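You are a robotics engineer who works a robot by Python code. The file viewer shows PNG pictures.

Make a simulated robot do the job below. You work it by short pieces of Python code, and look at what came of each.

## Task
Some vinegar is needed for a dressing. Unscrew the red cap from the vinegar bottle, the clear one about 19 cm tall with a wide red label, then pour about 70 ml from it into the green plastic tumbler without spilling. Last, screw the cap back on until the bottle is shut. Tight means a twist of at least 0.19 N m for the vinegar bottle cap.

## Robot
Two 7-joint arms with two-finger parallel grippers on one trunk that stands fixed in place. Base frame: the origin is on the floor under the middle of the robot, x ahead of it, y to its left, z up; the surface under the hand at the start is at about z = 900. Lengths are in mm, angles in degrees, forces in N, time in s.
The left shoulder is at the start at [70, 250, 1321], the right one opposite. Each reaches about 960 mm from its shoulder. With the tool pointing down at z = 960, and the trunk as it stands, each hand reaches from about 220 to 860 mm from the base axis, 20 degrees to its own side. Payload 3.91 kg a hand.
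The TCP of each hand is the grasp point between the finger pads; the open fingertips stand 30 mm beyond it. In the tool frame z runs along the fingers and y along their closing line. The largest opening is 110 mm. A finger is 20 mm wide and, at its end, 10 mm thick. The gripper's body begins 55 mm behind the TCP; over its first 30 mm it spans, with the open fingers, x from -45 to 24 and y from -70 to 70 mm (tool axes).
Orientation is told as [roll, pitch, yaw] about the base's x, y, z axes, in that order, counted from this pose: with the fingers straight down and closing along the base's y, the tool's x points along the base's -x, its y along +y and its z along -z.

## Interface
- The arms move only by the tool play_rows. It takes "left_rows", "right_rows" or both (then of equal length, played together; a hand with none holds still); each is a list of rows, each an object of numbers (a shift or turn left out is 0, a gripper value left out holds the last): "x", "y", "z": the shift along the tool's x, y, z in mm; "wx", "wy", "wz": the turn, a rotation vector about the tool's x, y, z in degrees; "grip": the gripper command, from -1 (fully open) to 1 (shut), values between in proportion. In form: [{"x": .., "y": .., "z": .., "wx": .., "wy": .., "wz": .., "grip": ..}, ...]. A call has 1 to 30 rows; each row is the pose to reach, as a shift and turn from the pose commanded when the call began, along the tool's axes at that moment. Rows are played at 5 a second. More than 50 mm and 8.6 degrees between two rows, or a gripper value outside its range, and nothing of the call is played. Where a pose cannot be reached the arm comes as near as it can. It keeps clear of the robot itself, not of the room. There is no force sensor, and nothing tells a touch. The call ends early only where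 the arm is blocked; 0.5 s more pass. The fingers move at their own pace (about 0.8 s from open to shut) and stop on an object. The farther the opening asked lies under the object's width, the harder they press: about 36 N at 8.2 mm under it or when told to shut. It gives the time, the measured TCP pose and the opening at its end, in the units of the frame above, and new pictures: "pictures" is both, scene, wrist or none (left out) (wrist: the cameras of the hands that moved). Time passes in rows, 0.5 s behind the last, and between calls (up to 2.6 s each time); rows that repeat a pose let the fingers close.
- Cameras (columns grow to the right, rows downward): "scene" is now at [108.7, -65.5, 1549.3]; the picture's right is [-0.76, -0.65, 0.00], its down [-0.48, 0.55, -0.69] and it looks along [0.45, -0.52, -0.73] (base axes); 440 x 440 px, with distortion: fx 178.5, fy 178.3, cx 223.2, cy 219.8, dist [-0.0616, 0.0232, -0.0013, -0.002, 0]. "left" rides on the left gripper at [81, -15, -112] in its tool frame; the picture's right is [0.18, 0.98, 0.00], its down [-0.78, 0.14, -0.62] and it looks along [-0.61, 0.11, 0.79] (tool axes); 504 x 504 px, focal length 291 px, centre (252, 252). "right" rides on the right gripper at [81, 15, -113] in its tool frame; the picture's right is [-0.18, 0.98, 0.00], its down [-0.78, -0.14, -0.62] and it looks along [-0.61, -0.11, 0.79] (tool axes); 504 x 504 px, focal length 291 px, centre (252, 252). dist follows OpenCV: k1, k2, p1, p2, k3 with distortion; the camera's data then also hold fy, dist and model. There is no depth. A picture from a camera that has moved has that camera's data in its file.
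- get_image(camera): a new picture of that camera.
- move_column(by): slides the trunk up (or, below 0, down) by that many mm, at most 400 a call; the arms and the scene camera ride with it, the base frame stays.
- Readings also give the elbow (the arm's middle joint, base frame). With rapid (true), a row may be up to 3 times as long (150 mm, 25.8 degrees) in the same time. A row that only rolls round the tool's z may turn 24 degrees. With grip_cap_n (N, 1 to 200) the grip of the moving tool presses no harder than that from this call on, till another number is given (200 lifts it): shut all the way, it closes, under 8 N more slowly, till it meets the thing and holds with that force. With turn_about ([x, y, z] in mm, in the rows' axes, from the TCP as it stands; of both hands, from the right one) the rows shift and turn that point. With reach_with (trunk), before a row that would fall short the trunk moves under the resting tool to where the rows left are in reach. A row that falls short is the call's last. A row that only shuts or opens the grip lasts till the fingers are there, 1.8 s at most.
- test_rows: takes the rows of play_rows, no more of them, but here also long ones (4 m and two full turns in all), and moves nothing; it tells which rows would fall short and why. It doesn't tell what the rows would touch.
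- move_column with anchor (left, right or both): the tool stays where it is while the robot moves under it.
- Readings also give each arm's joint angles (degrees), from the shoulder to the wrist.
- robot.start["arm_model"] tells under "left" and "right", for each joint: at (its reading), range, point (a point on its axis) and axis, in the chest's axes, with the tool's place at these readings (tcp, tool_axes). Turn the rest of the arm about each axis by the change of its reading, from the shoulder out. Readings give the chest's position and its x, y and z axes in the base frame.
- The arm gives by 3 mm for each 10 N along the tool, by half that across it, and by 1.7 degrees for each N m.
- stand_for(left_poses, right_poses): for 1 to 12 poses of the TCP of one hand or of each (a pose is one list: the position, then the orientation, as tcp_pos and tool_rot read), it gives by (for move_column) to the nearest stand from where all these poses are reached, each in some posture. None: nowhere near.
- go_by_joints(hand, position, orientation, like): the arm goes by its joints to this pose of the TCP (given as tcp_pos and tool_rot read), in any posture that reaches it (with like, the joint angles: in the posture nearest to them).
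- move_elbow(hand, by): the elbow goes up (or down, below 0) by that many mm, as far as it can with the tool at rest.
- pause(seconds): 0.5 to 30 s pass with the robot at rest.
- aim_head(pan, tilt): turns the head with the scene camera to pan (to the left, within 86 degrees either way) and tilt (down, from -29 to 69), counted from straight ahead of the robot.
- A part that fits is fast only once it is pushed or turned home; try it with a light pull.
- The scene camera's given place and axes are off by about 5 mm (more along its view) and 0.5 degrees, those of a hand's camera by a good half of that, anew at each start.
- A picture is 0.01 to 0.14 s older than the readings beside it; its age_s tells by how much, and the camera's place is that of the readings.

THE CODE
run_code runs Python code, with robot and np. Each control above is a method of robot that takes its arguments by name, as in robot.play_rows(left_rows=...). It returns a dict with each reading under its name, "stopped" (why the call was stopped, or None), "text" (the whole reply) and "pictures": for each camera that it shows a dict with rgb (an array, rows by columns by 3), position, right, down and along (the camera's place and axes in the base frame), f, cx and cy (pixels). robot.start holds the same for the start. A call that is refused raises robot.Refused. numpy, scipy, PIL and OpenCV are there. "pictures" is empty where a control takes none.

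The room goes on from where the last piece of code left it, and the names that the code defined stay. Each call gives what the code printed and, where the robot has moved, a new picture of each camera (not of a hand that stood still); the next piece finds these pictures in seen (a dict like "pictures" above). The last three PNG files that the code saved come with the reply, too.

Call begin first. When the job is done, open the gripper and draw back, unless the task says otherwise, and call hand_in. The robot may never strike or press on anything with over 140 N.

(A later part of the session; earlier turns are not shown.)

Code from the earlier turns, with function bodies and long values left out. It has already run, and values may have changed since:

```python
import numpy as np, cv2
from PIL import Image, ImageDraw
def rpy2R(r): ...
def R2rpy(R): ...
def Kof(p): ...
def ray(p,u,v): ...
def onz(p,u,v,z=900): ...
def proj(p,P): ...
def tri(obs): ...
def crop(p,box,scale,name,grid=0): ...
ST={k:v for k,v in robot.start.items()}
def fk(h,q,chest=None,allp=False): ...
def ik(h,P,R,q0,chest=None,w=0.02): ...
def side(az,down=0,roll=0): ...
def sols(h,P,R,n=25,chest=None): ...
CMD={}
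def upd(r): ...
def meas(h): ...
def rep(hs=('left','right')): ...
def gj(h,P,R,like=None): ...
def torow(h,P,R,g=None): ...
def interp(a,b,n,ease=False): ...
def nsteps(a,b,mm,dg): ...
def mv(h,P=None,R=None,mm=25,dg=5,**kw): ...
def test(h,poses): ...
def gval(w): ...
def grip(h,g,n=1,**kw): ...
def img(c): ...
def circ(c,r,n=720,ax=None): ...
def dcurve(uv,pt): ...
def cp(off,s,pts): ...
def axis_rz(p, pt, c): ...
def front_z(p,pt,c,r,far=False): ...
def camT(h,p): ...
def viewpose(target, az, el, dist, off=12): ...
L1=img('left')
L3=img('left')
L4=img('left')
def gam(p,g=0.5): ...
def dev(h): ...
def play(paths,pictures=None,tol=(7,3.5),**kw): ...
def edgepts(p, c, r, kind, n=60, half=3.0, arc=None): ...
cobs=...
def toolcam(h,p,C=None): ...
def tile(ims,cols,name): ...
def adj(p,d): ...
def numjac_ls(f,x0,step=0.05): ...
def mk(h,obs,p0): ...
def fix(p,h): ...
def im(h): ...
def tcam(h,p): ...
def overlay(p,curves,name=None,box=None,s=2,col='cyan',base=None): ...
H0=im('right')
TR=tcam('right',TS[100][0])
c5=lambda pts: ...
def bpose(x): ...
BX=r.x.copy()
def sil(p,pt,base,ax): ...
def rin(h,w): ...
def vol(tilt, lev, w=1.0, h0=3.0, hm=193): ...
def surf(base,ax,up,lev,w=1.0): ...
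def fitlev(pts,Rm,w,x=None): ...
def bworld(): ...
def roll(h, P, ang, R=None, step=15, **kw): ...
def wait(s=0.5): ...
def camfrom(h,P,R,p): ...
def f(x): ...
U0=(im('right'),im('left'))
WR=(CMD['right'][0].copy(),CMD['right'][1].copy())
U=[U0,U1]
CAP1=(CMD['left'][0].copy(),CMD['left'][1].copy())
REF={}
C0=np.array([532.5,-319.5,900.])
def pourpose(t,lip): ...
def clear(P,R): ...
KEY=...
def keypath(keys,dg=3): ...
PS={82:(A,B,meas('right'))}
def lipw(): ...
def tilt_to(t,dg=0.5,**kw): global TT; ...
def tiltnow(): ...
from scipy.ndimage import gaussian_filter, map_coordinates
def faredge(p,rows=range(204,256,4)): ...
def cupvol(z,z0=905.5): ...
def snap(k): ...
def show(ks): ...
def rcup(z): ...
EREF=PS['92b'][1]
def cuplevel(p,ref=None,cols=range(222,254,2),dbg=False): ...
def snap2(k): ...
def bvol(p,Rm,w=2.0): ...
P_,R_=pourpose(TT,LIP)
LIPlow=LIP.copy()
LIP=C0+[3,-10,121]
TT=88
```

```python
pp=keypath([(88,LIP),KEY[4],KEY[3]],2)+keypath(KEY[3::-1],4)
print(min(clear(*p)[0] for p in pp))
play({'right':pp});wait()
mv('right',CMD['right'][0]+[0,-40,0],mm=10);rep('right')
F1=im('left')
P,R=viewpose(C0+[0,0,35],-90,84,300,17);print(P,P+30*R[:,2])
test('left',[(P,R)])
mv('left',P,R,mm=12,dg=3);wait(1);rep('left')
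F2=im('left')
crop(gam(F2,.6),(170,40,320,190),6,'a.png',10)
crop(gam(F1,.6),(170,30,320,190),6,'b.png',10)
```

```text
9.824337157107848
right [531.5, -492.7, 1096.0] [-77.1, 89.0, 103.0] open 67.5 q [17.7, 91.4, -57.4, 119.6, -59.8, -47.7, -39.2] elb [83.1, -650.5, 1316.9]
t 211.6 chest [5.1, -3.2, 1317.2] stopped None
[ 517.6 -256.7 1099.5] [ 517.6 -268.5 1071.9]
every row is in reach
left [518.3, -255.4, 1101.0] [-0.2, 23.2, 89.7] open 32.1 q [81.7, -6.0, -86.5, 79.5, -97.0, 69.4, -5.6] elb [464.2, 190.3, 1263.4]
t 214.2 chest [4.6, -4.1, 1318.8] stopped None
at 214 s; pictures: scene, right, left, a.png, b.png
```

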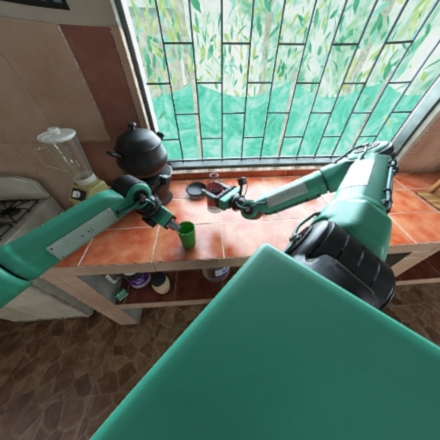

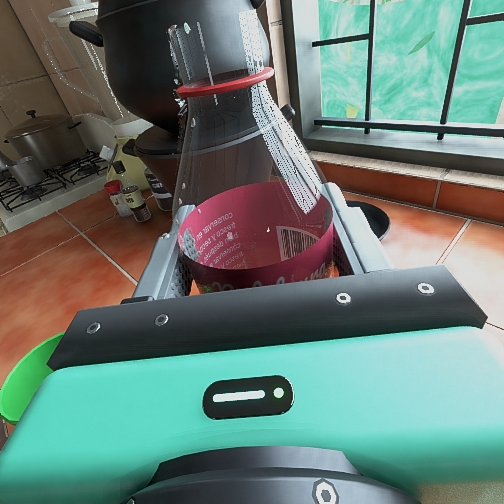

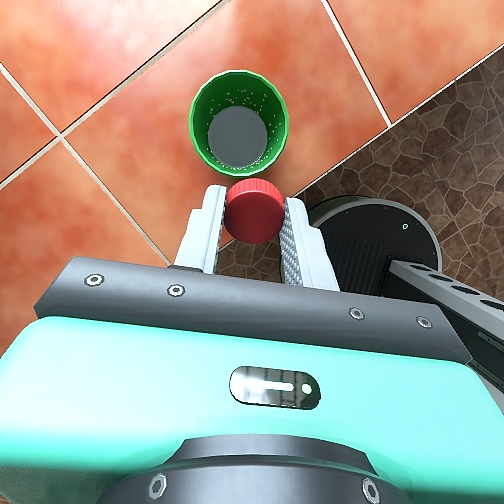

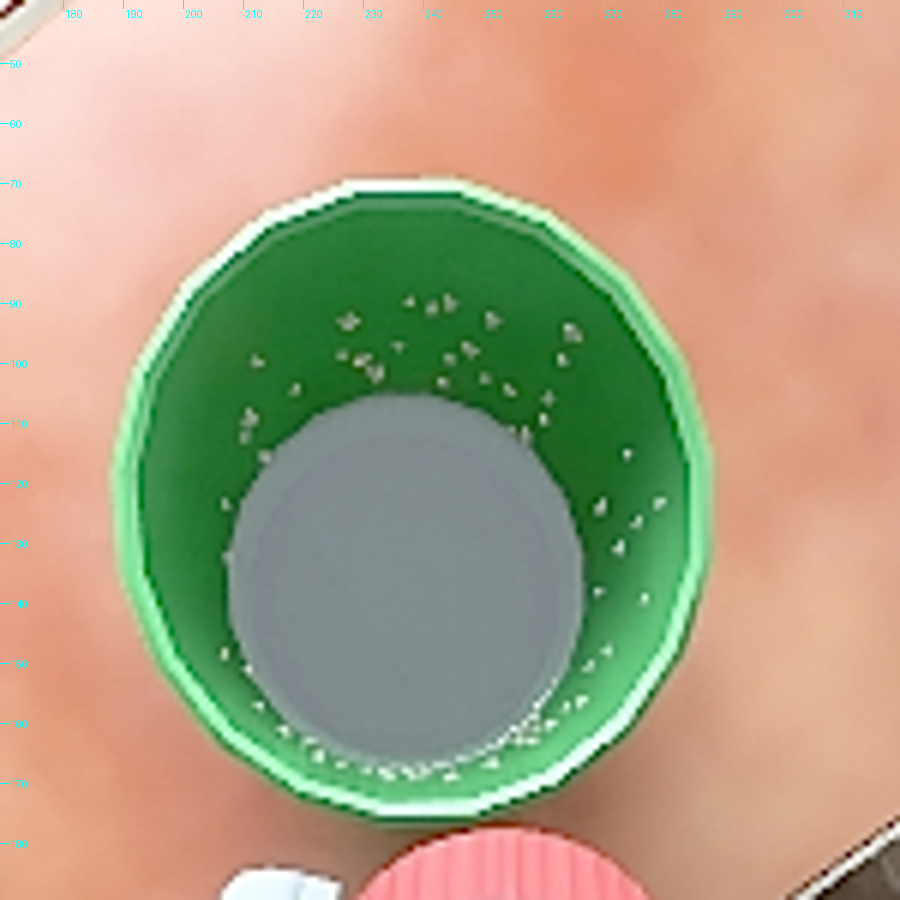

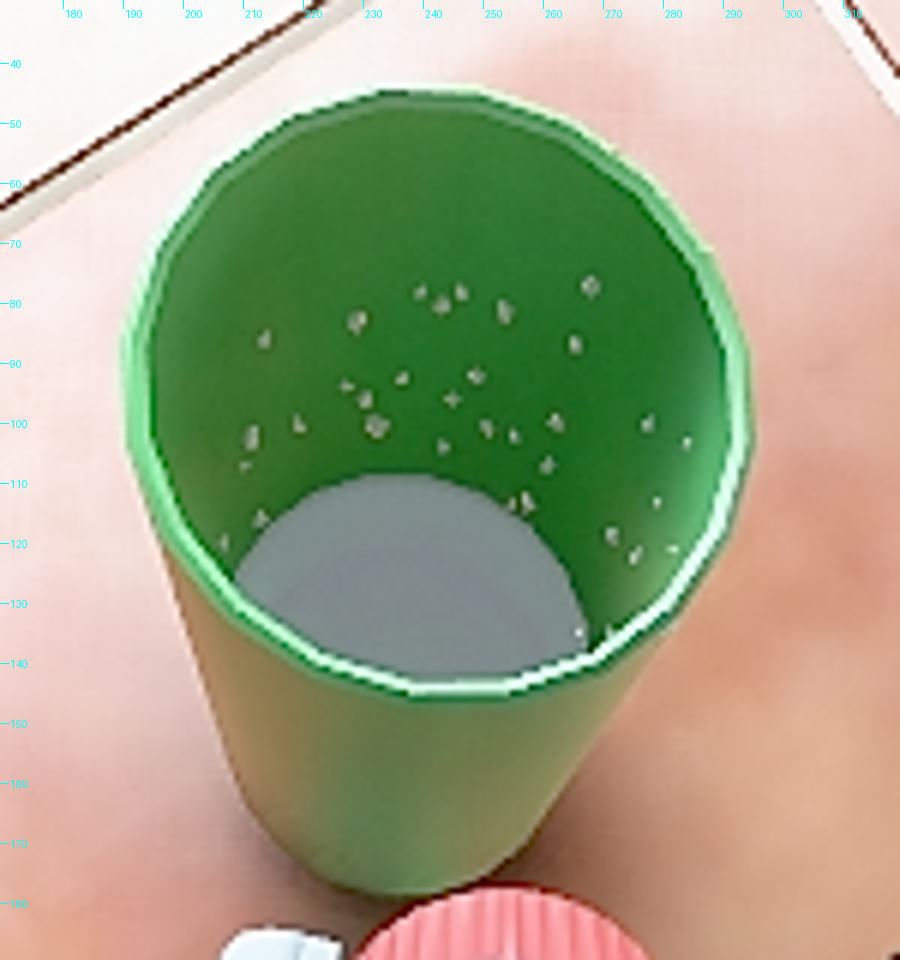

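```python
views=[fix(L1,'left'),fix(L3,'left'),fix(L4,'left'),F1,F2]
O=[('rim',0,cobs['rim'][2][1]),('rim',1,cobs['rim'][0][1]),('rim',2,cobs['rim'][1][1]),
('rim',3,cp((170,30),6,[(119,370),(756,410),(430,85),(460,703),(212,170),(650,175),(215,605),(690,605)])),
('rim',4,cp((170,40),6,[(109,490),(714,490),(410,178),(420,826),(200,265),(625,268),(200,735),(625,735)])),
('floor',0,cobs['botin'][1][1]),('floor',2,cobs['botin'][0][1]),
('floor',3,cp((180,10),4.8,[(272,554),(200,577),(350,587)])),
('liq',3,cp((170,30),6,[(400,473),(300,499),(245,560),(500,502),(565,570),(588,635)])),
('liq',4,cp((170,40),6,[(229,580),(584,580),(405,394),(405,765),(282,447),(528,447),(280,712),(525,716)]))]
def f(x):
    G={'rim':x[2:4],'floor':x[4:6],'liq':x[6:8]};D=x[8:].reshape(-1,3);o=list(D.ravel()/1.0)
    for k,i,pts in O:
        uv=proj(adj(views[i],np.r_[D[i],0,0,0]),circ([x[0],x[1],G[k][0]],G[k][1]));o+=[dcurve(uv,q)/0.4 for q in pts]
    return np.array(o)
r=numjac_ls(f,[532.5,-319.5,1005,37,905,26.8,933,28.8]+[0]*15);np.set_printoptions(precision=2);print(r.x[:8],np.std(r.fun));np.set_printoptions(precision=1)
z0,r0,z1,r1=r.x[4:8];print('ml',np.pi/3*(z1-z0)*(r0*r0+r0*r1+r1*r1)/1000)
```

```text
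[ 532.24 -319.18 1005.     37.2   904.57   27.    935.82   28.32] 0.922240546789135
ml 75.1525488883745
at 214 s; pictures: none, as the robot has not moved
```

```python
mv('left',[530,-150,1220],rpy2R([0,0,90]),mm=20,dg=4)
mv('left',[560,-50,1310],mm=25)
roll('left',None,175,step=15);rep('left')
mv('right',CMD['right'][0]+[0,0,70],mm=15)
mv('right',WR[0]+[0,0,55],WR[1],mm=18,dg=3)
mv('right',WR[0],WR[1],mm=12);wait();rep('right')
mv('left',CAP1[0]+[0,0,70],CAP1[1],mm=20)
mv('left',CAP1[0]+[0,0,30],CAP1[1],mm=10);wait(1);rep();print(dev('left'),dev('right'))
A=im('right');B=im('left')
tile([crop(REF[30][0],(130,0,310,120),4,None,10),crop(A,(130,0,310,120),4,None,10),crop(REF[30][1],(170,130,350,250),4,None,10),crop(B,(170,130,350,250),4,None,10)],2,'a.png')
```

```text
left [560.8, -49.8, 1311.1] [0.3, 0.0, -95.1] open 32.1 q [117.0, 10.1, -98.8, 84.7, -63.6, 88.8, 157.3] elb [429.1, 298.3, 1499.9]
t 220.9 chest [5.0, -3.4, 1321.2] stopped None
right [603.9, -204.1, 1105.1] [-80.6, 88.7, 104.4] open 67.5 q [32.6, 49.2, -59.5, 123.1, -35.3, -57.6, -93.5] elb [226.0, -541.4, 1093.2]
t 228.0 chest [5.2, -2.3, 1320.3] stopped None
left [603.4, -205.7, 1242.9] [0.3, -0.3, -95.2] open 32.1 q [109.1, -14.8, -102.1, 54.1, -65.4, 87.1, 151.2] elb [432.4, 131.5, 1441.6]
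right [604.1, -204.2, 1104.6] [-80.8, 88.7, 104.1] open 67.5 q [32.6, 49.1, -59.6, 123.1, -35.4, -57.7, -93.6] elb [227.2, -541.3, 1095.9]
t 232.6 chest [4.7, -3.0, 1319.4] stopped None
(array([-0.3, -0.1, -0.2]), array([-0.3, -0.3, -0.2])) (array([-0.9,  0.8, -0.4]), array([ 0.4,  0. , -0.1]))
at 233 s; pictures: scene, right, left, a.png
```

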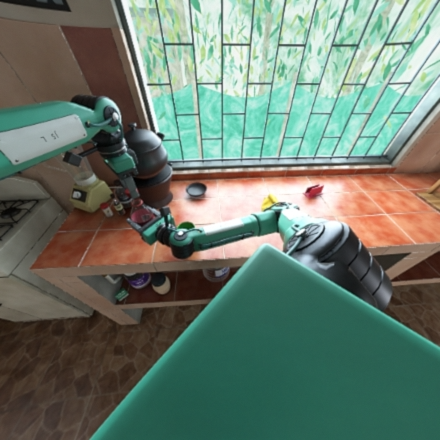

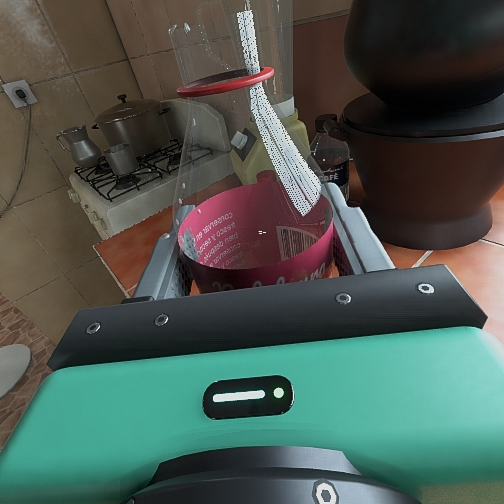

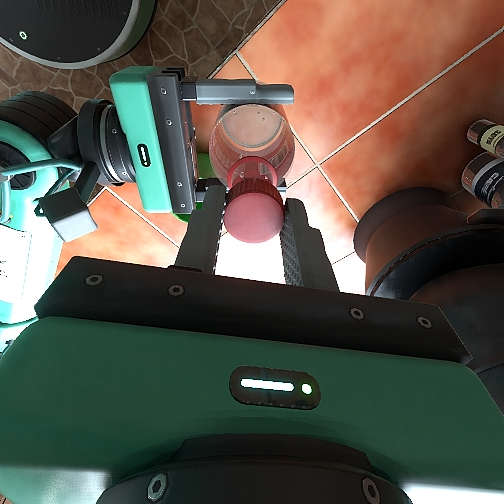

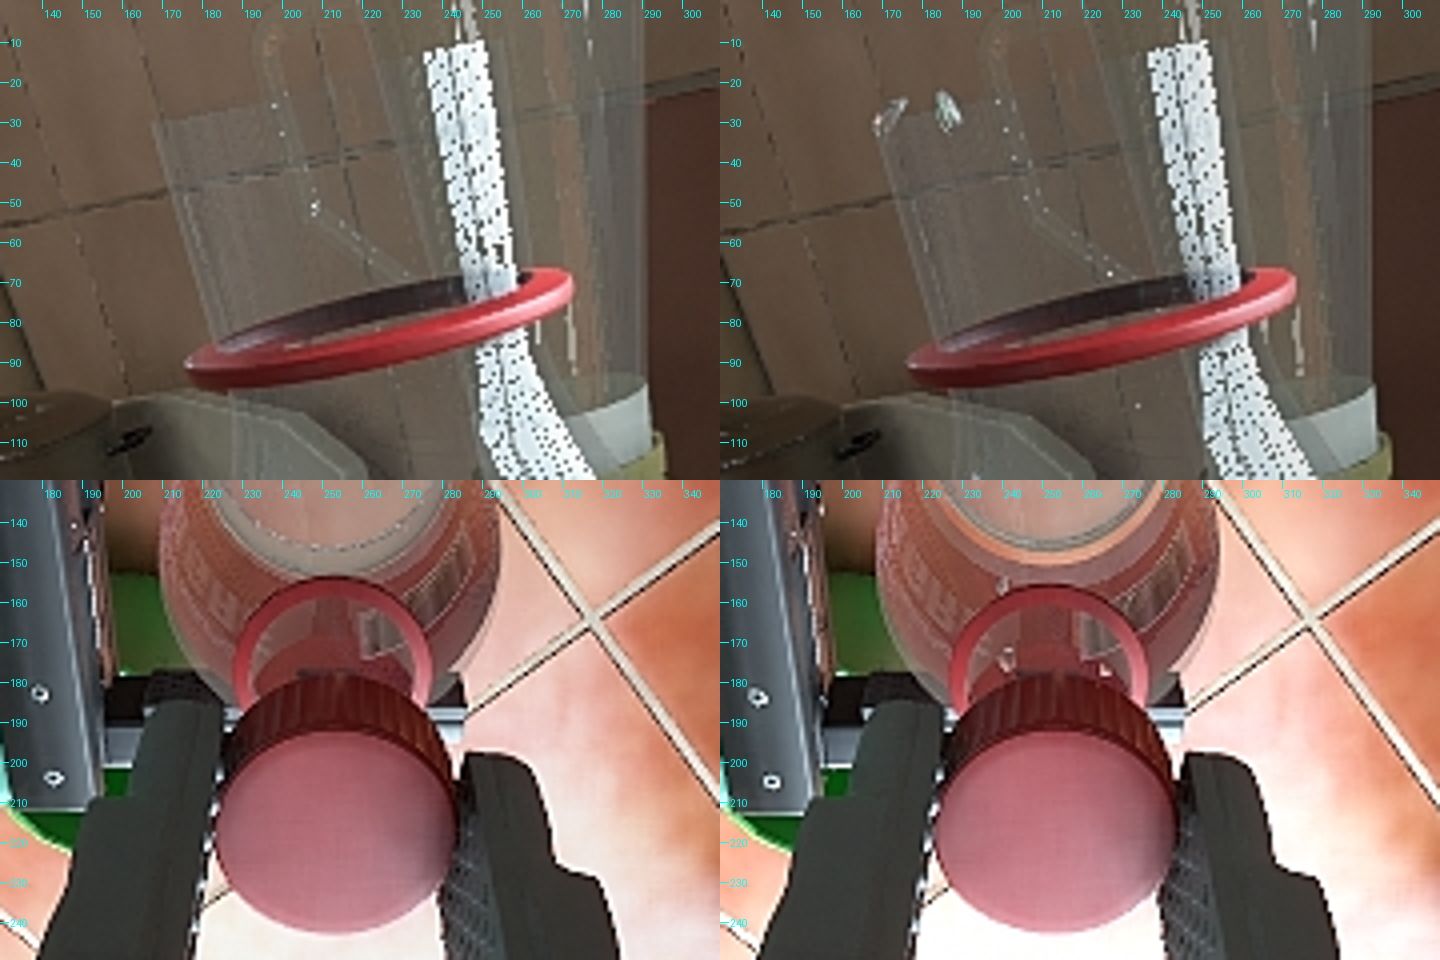

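```python
OFF=np.array([-0.7,-0.7,0])
mv('left',CAP1[0]+OFF+[0,0,14],mm=3);wait();print(dev('left'),dev('right'))
A=im('right');B=im('left')
tile([crop(REF[14][0],(130,0,310,120),4,None,10),crop(A,(130,0,310,120),4,None,10),crop(REF[14][1],(170,130,350,250),4,None,10),crop(B,(170,130,350,250),4,None,10)],2,'a.png')
```

```text
(array([-0.4, -0.5,  1.6]), array([-0.3, -0.3, -0.2])) (array([-0.9,  0.8, -0.4]), array([0.4, 0. , 0.1]))
at 235 s; pictures: scene, left, a.png
```

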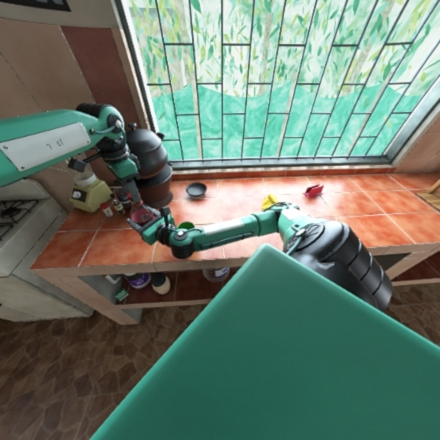

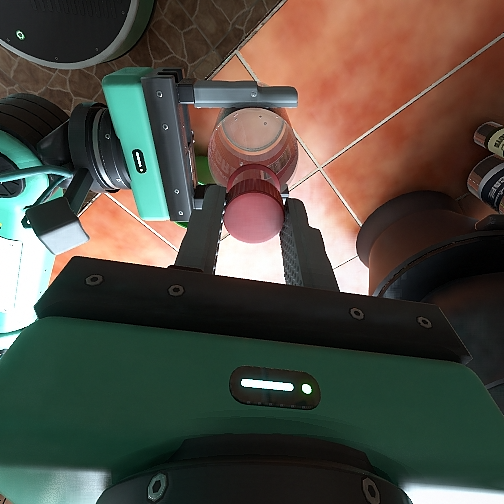

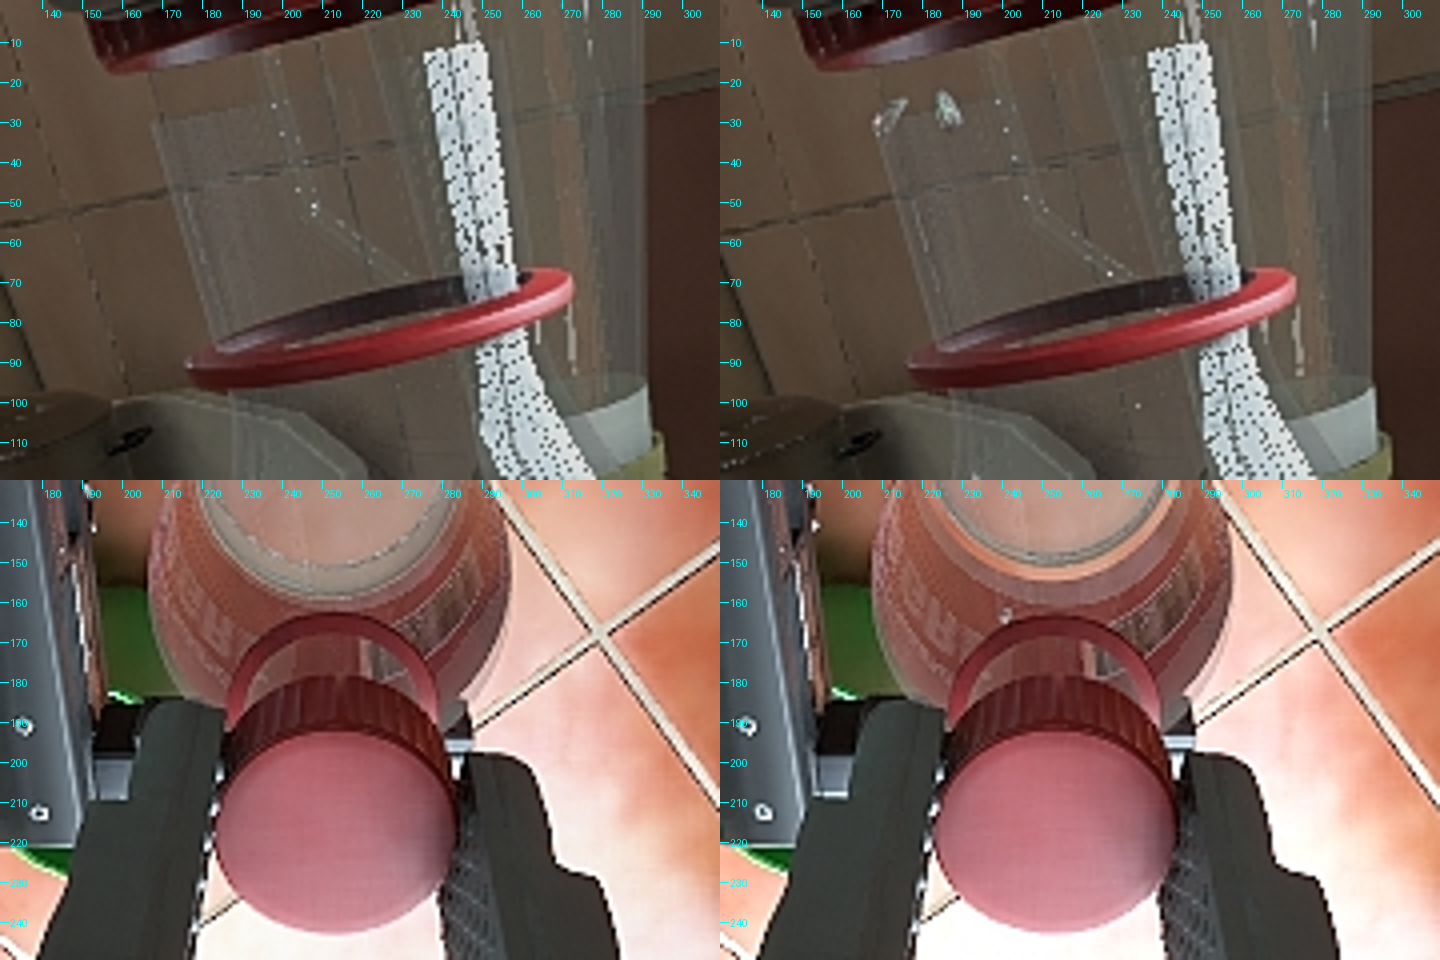

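```python
OFF=np.array([-0.5,-1.0,0])
mv('left',CAP1[0]+OFF+[0,0,4],mm=2);wait();S=[im('right')];print(dev('left'),dev('right'))
mv('left',CAP1[0]+OFF+[0,0,-2.0],mm=1.5);wait();S.append(im('right'));print(dev('left'),dev('right'))
tile([crop(x,(130,0,310,120),4,None,10) for x in [U[4][0],U[5][0]]+S],2,'a.png')
```

```text
(array([-0.6, -1.3, -0. ]), array([-0.3, -0.3, -0.2])) (array([-0.8,  0.9, -0.3]), array([0.2, 0. , 0.1]))
(array([-1. ,  0.7,  2.4]), array([ 0.1, -0.2, -0.1])) (array([ 0. , -0.3, -1. ]), array([ 0.2, -0.1, -0.1]))
at 238 s; pictures: scene, right, left, a.png
```

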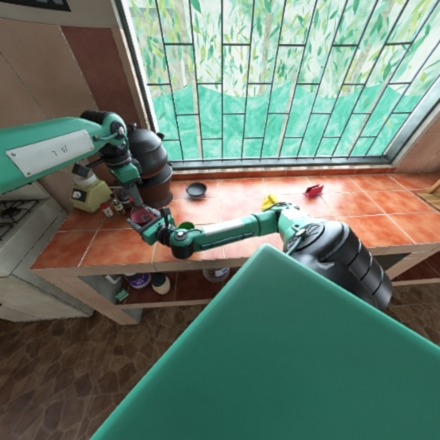

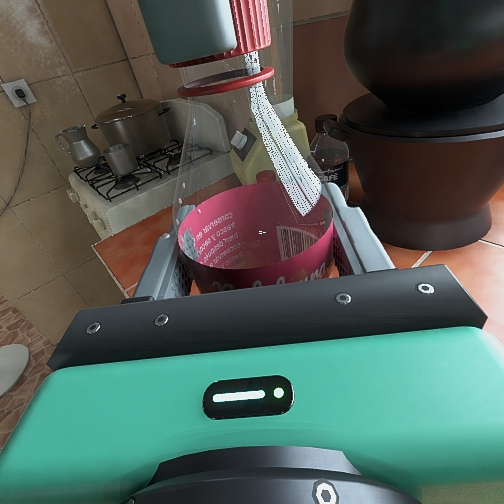

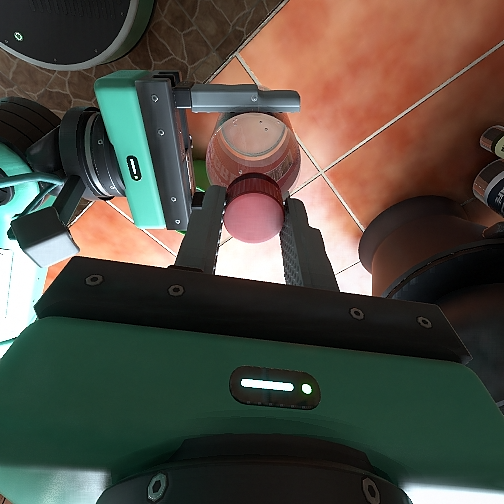

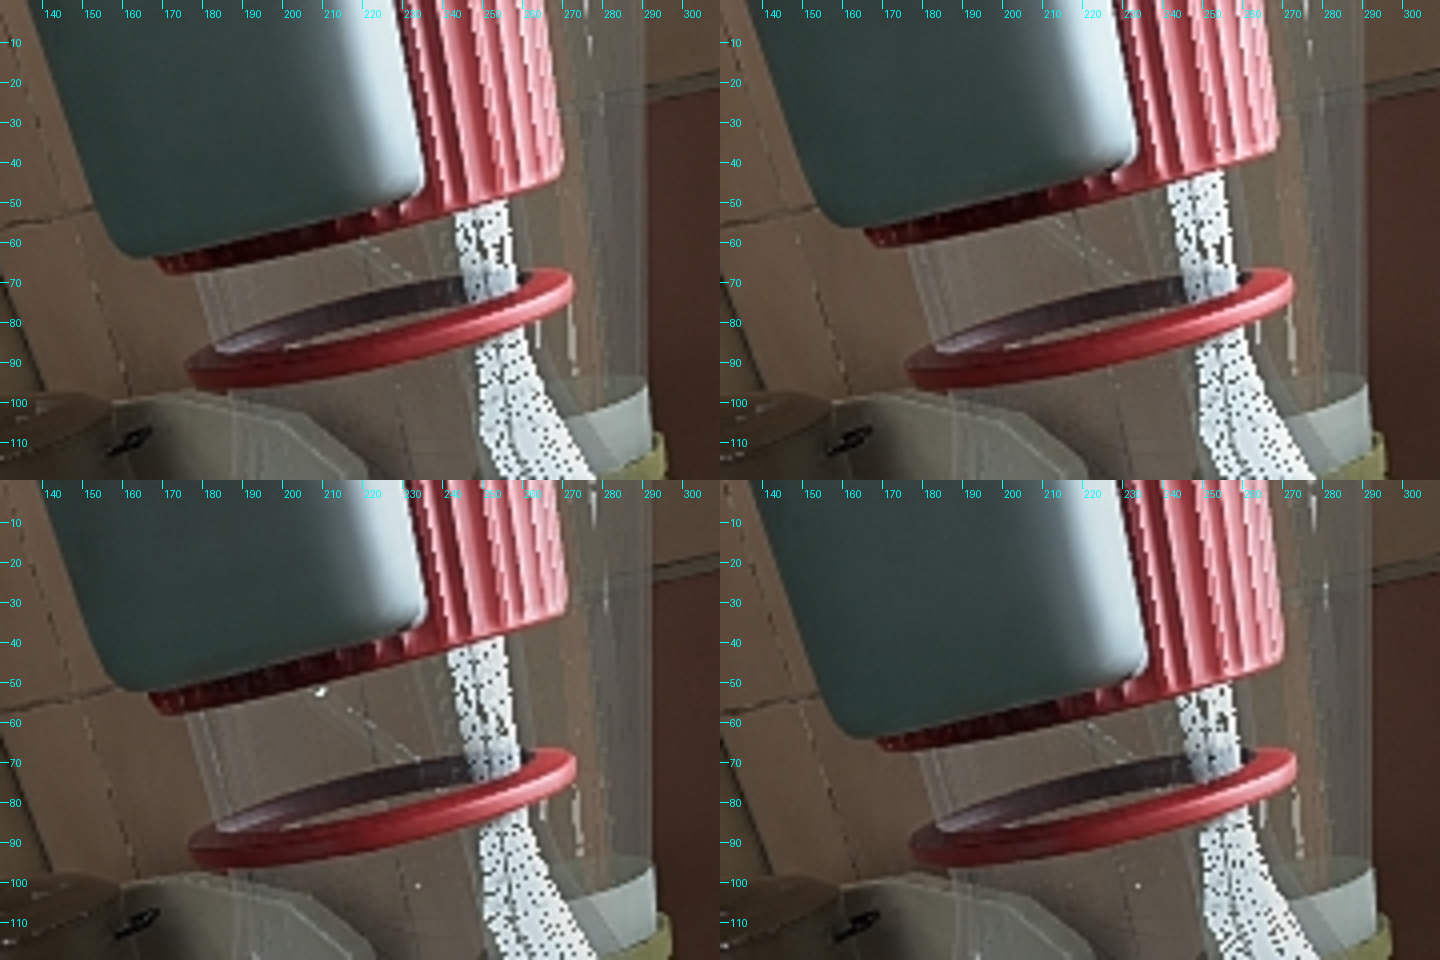

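```python
YAW=265;S=[]
for a in(-80,-90,-90):
    roll('left',CMD['left'][0]+[0,0,a*3.2/360],a,step=7);YAW+=a;wait();print(YAW,dev('left'),dev('right'),ST['left_opening'],ST['left_joint angles'][6])
    S.append(im('right'))
tile([crop(x,(130,0,310,120),4,None,10) for x in [U[3][0],S[0],U[2][0],S[1],U[1][0],S[2]]],2,'a.png')
```

```text
185 (array([-1. ,  1.3,  2.4]), array([0.3, 0.3, 0.1])) (array([ 0.4, -0.1, -0.8]), array([ 0. , -0.3, -0.1])) 32.1 73.3
95 (array([-0.2,  0.4,  1.5]), array([0.3, 0.1, 0. ])) (array([ 0.3, -0.2, -0.8]), array([ 0.1, -0.1,  0.1])) 32.1 -16.1
5 (array([-0.2,  0.2,  1.5]), array([0.5, 0. , 0.4])) (array([-0.5, -1. , -0.1]), array([ 0. , -0.2, -0.5])) 32.1 -105.4
at 249 s; pictures: scene, right, left, a.png
```

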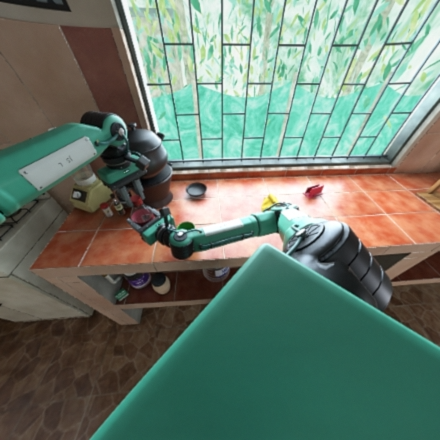

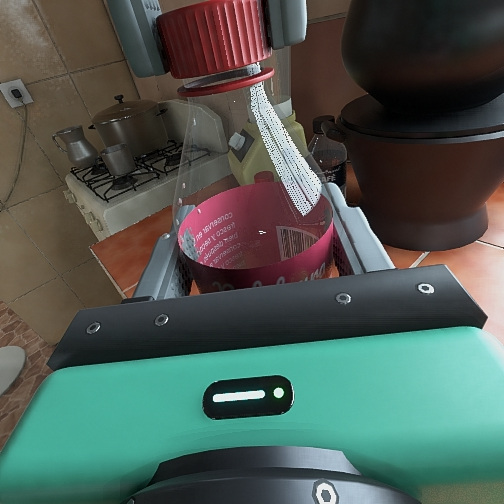

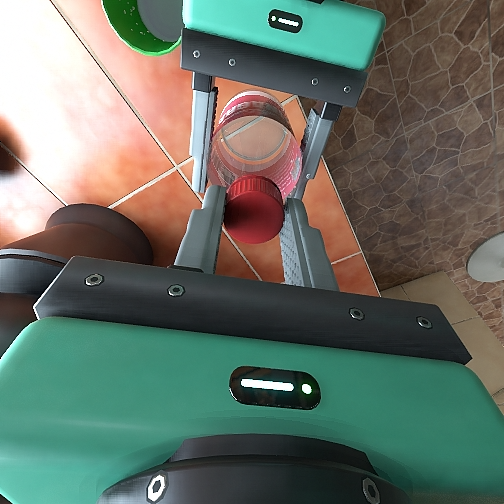

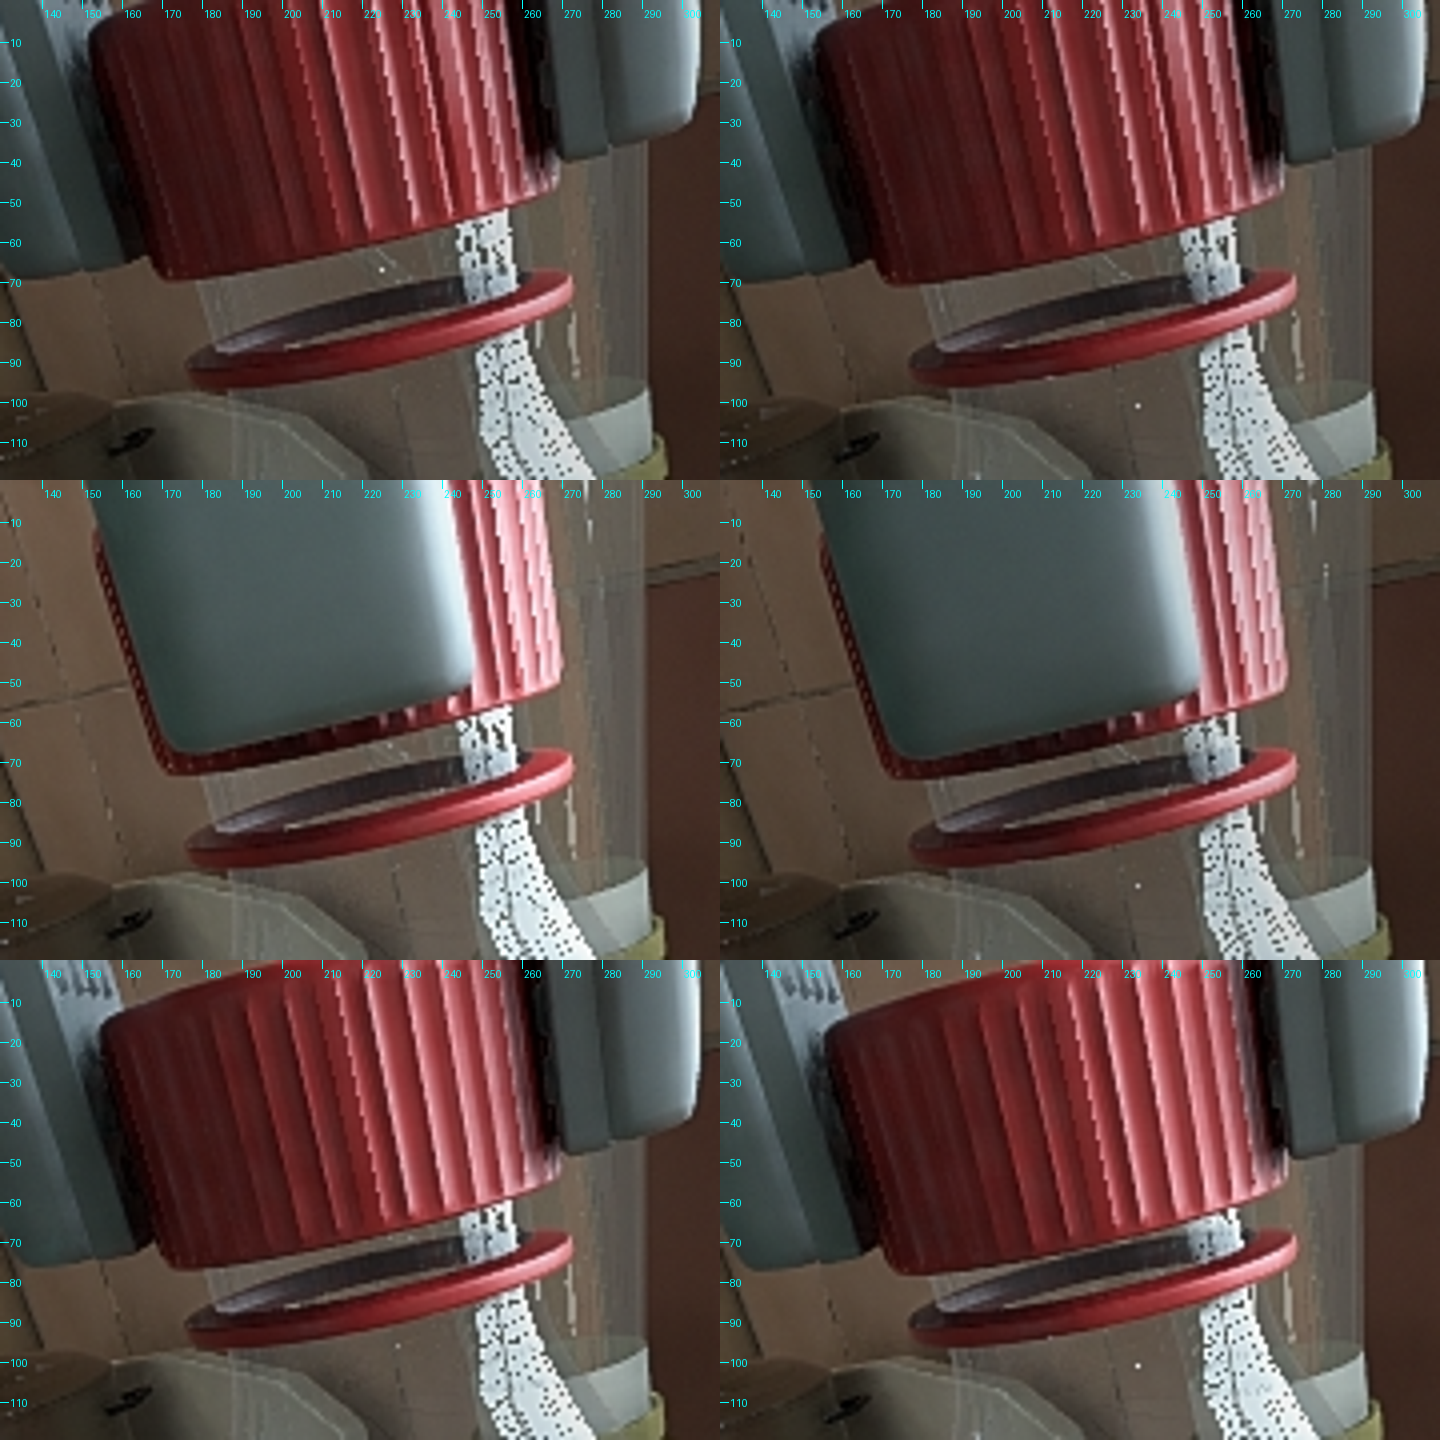

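```python
def shift(a,b,box):
    x0,y0,x1,y1=box
    A=cv2.cvtColor(a['rgb'],cv2.COLOR_RGB2GRAY).astype(np.float32);B=cv2.cvtColor(b['rgb'],cv2.COLOR_RGB2GRAY).astype(np.float32)
    M=np.array([[1,0,x0],[0,1,y0]],np.float32)
    try:
        _,M=cv2.findTransformECC(A[y0:y1,x0:x1].copy(),B,M,cv2.MOTION_TRANSLATION,(3,100,1e-6),None,3)
        return np.round(M[:,2]-[x0,y0],2)
    except Exception as e: return None
def ribs(p):
    # unwrap the cap's visible side into angle
    base,ax=bpose(BX);th=np.radians(np.arange(-50,50,0.25));out=[]
    e1=np.array([0,0,-1.]);e1=e1-ax*(e1@ax);e1/=np.linalg.norm(e1);e2=np.cross(ax,e1)
    for h in np.arange(183,191,1.):
        uv=proj(TR,base+ax*h+16.6*(np.outer(np.cos(th),e1)+np.outer(np.sin(th),e2)))
        out.append(map_coordinates(p['rgb'][...,0].astype(float),[uv[:,1],uv[:,0]],order=3))
    return np.mean(out,0)
def status(p,ref):
    return 'bg',shift(ref,p,(30,90,165,210)),shift(ref,p,(335,60,480,170)),'label',shift(ref,p,(274,222,315,258)),'ring',shift(ref,p,(172,84,215,102))
T=[S[2]];print('185',status(S[0],S[1]));print('5',status(S[2],S[1]))
for i in range(5):
    roll('left',None,-4,step=2);YAW-=4;wait();T.append(im('right'))
    print(YAW,dev('left')[1],dev('right')[1],ST['left_opening'],status(T[-1],S[1]))
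tile([crop(x,(130,0,310,120),4,None,10) for x in T],2,'a.png')
Rb=np.array([ribs(x) for x in T]);Image.fromarray(np.clip(Rb,0,255).astype(np.uint8)).resize((1200,50*len(T)),Image.NEAREST).save('b.png')
```

```text
185 ('bg', array([0.2, 0.6]), array([0. , 0.8]), 'label', array([-0., -0.]), 'ring', array([-0.3,  0.2]))
5 ('bg', array([-2.3,  1. ]), array([-2.2,  0.7]), 'label', array([-0., -0.]), 'ring', array([-0.3,  0.1]))
1 [0.4 0.  0.6] [-0.2 -0.2 -0.3] 32.1 ('bg', array([-3. ,  0.5]), array([-2.4,  0.7]), 'label', array([ 0., -0.]), 'ring', array([-0.3,  0.1]))
-3 [0.4 0.1 0.5] [-0.1  0.  -0.6] 32.1 ('bg', array([-3.5,  0.2]), array([-2.7,  0.4]), 'label', array([ 0. , -0.1]), 'ring', array([-0.2,  0.1]))
-7 [ 0.1 -0.   0.7] [-0.3  0.1 -0.8] 32.1 ('bg', array([-4. , -0.6]), array([-2.9,  0.2]), 'label', array([ 0., -0.]), 'ring', array([-0.1, -0. ]))
-11 [ 0.1 -0.   1.2] [-0.1  0.1 -1.1] 32.0 ('bg', array([-6.6,  1. ]), array([-5.7, -0.7]), 'label', array([ 0.1, -0.1]), 'ring', array([-0.4,  0.1]))
-15 [-0.  -0.1  1.6] [ 0.1  0.1 -1.6] 32.1 ('bg', array([-8. ,  2.3]), array([-6.9, -0.8]), 'label', array([ 0.1, -0.1]), 'ring', array([-0.2,  0.1]))
at 255 s; pictures: scene, right, left, a.png, b.png
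```

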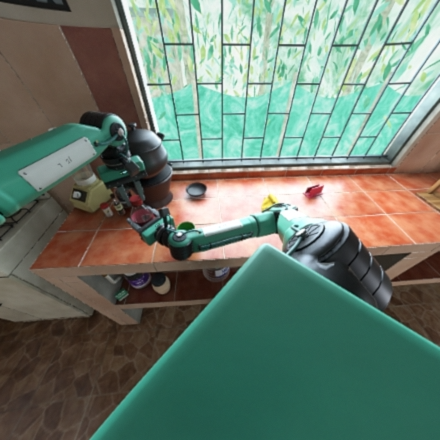

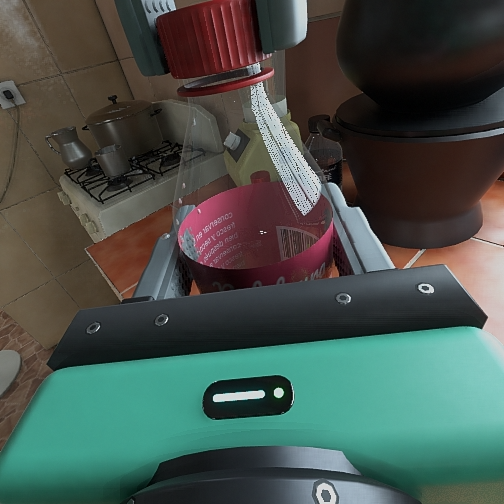

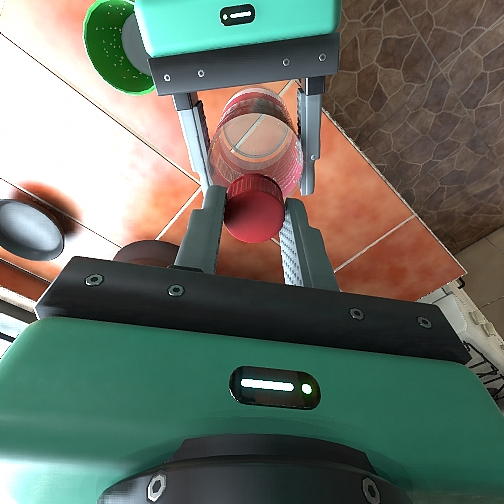

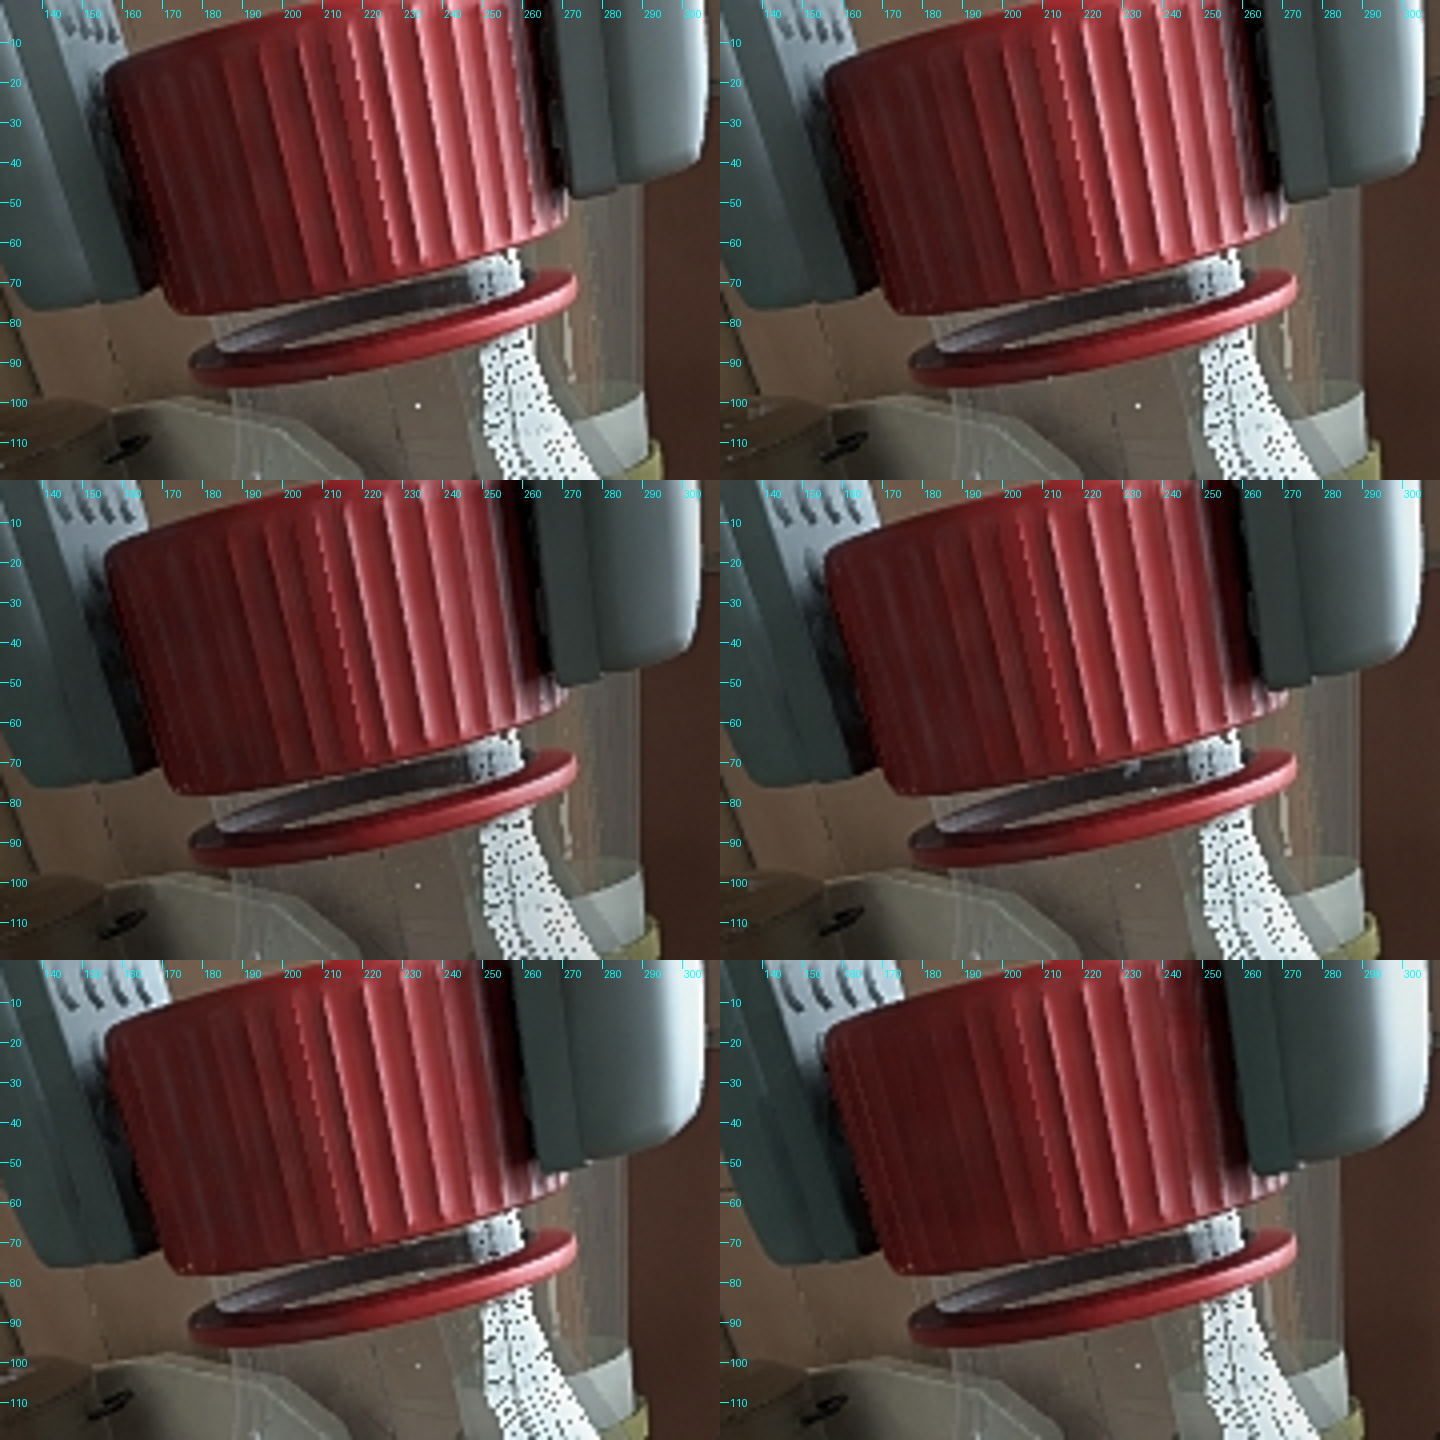

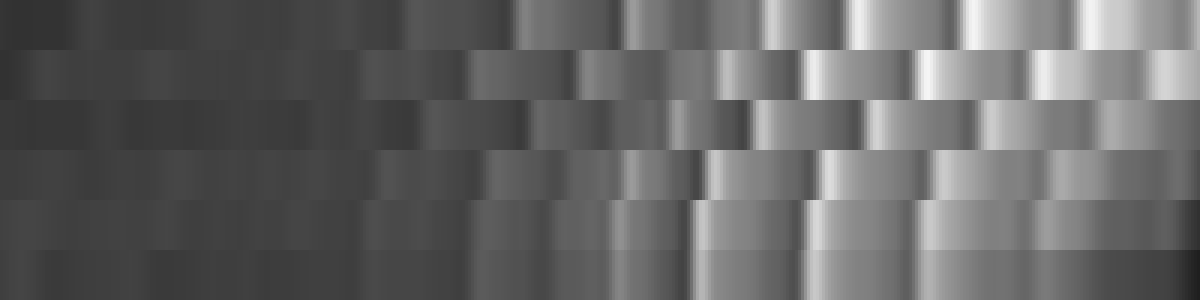

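```python
grip('left',gval(60));wait();print(dev('left'),dev('right'))
A1=im('right')
mv('left',CMD['left'][0]+[0,0,70],mm=12)
mv('left',[520,20,1330],rpy2R([0,0,20]),mm=25,dg=5);grip('left',-1);wait();rep()
A2=im('right')
tile([crop(x,(130,0,310,120),4,None,10) for x in [U0[0],H0,A1,A2]],2,'a.png')
Rb=np.array([ribs(x) for x in [T[-1],A1,A2]]);Image.fromarray(np.clip(Rb,0,255).astype(np.uint8)).resize((1200,150),Image.NEAREST).save('b.png')
```

```text
(array([ 0. , -0.1,  0.7]), array([-0.1, -0.3, -0.1])) (array([ 0.8, -0.7,  0.5]), array([ 0.3,  0.1, -0.1]))
left [519.2, 20.1, 1330.2] [-0.4, -0.1, 19.9] open 109.6 q [108.8, 20.8, -82.8, 97.5, -70.9, 100.6, -80.5] elb [430.8, 373.0, 1445.6]
right [605.7, -205.4, 1105.4] [-78.3, 88.9, 106.9] open 67.5 q [32.6, 49.2, -59.5, 123.1, -35.3, -57.6, -93.7] elb [226.5, -539.9, 1093.5]
t 260.9 chest [5.1, -1.0, 1319.3] stopped None
at 261 s; pictures: scene, right, left, a.png, b.png
```

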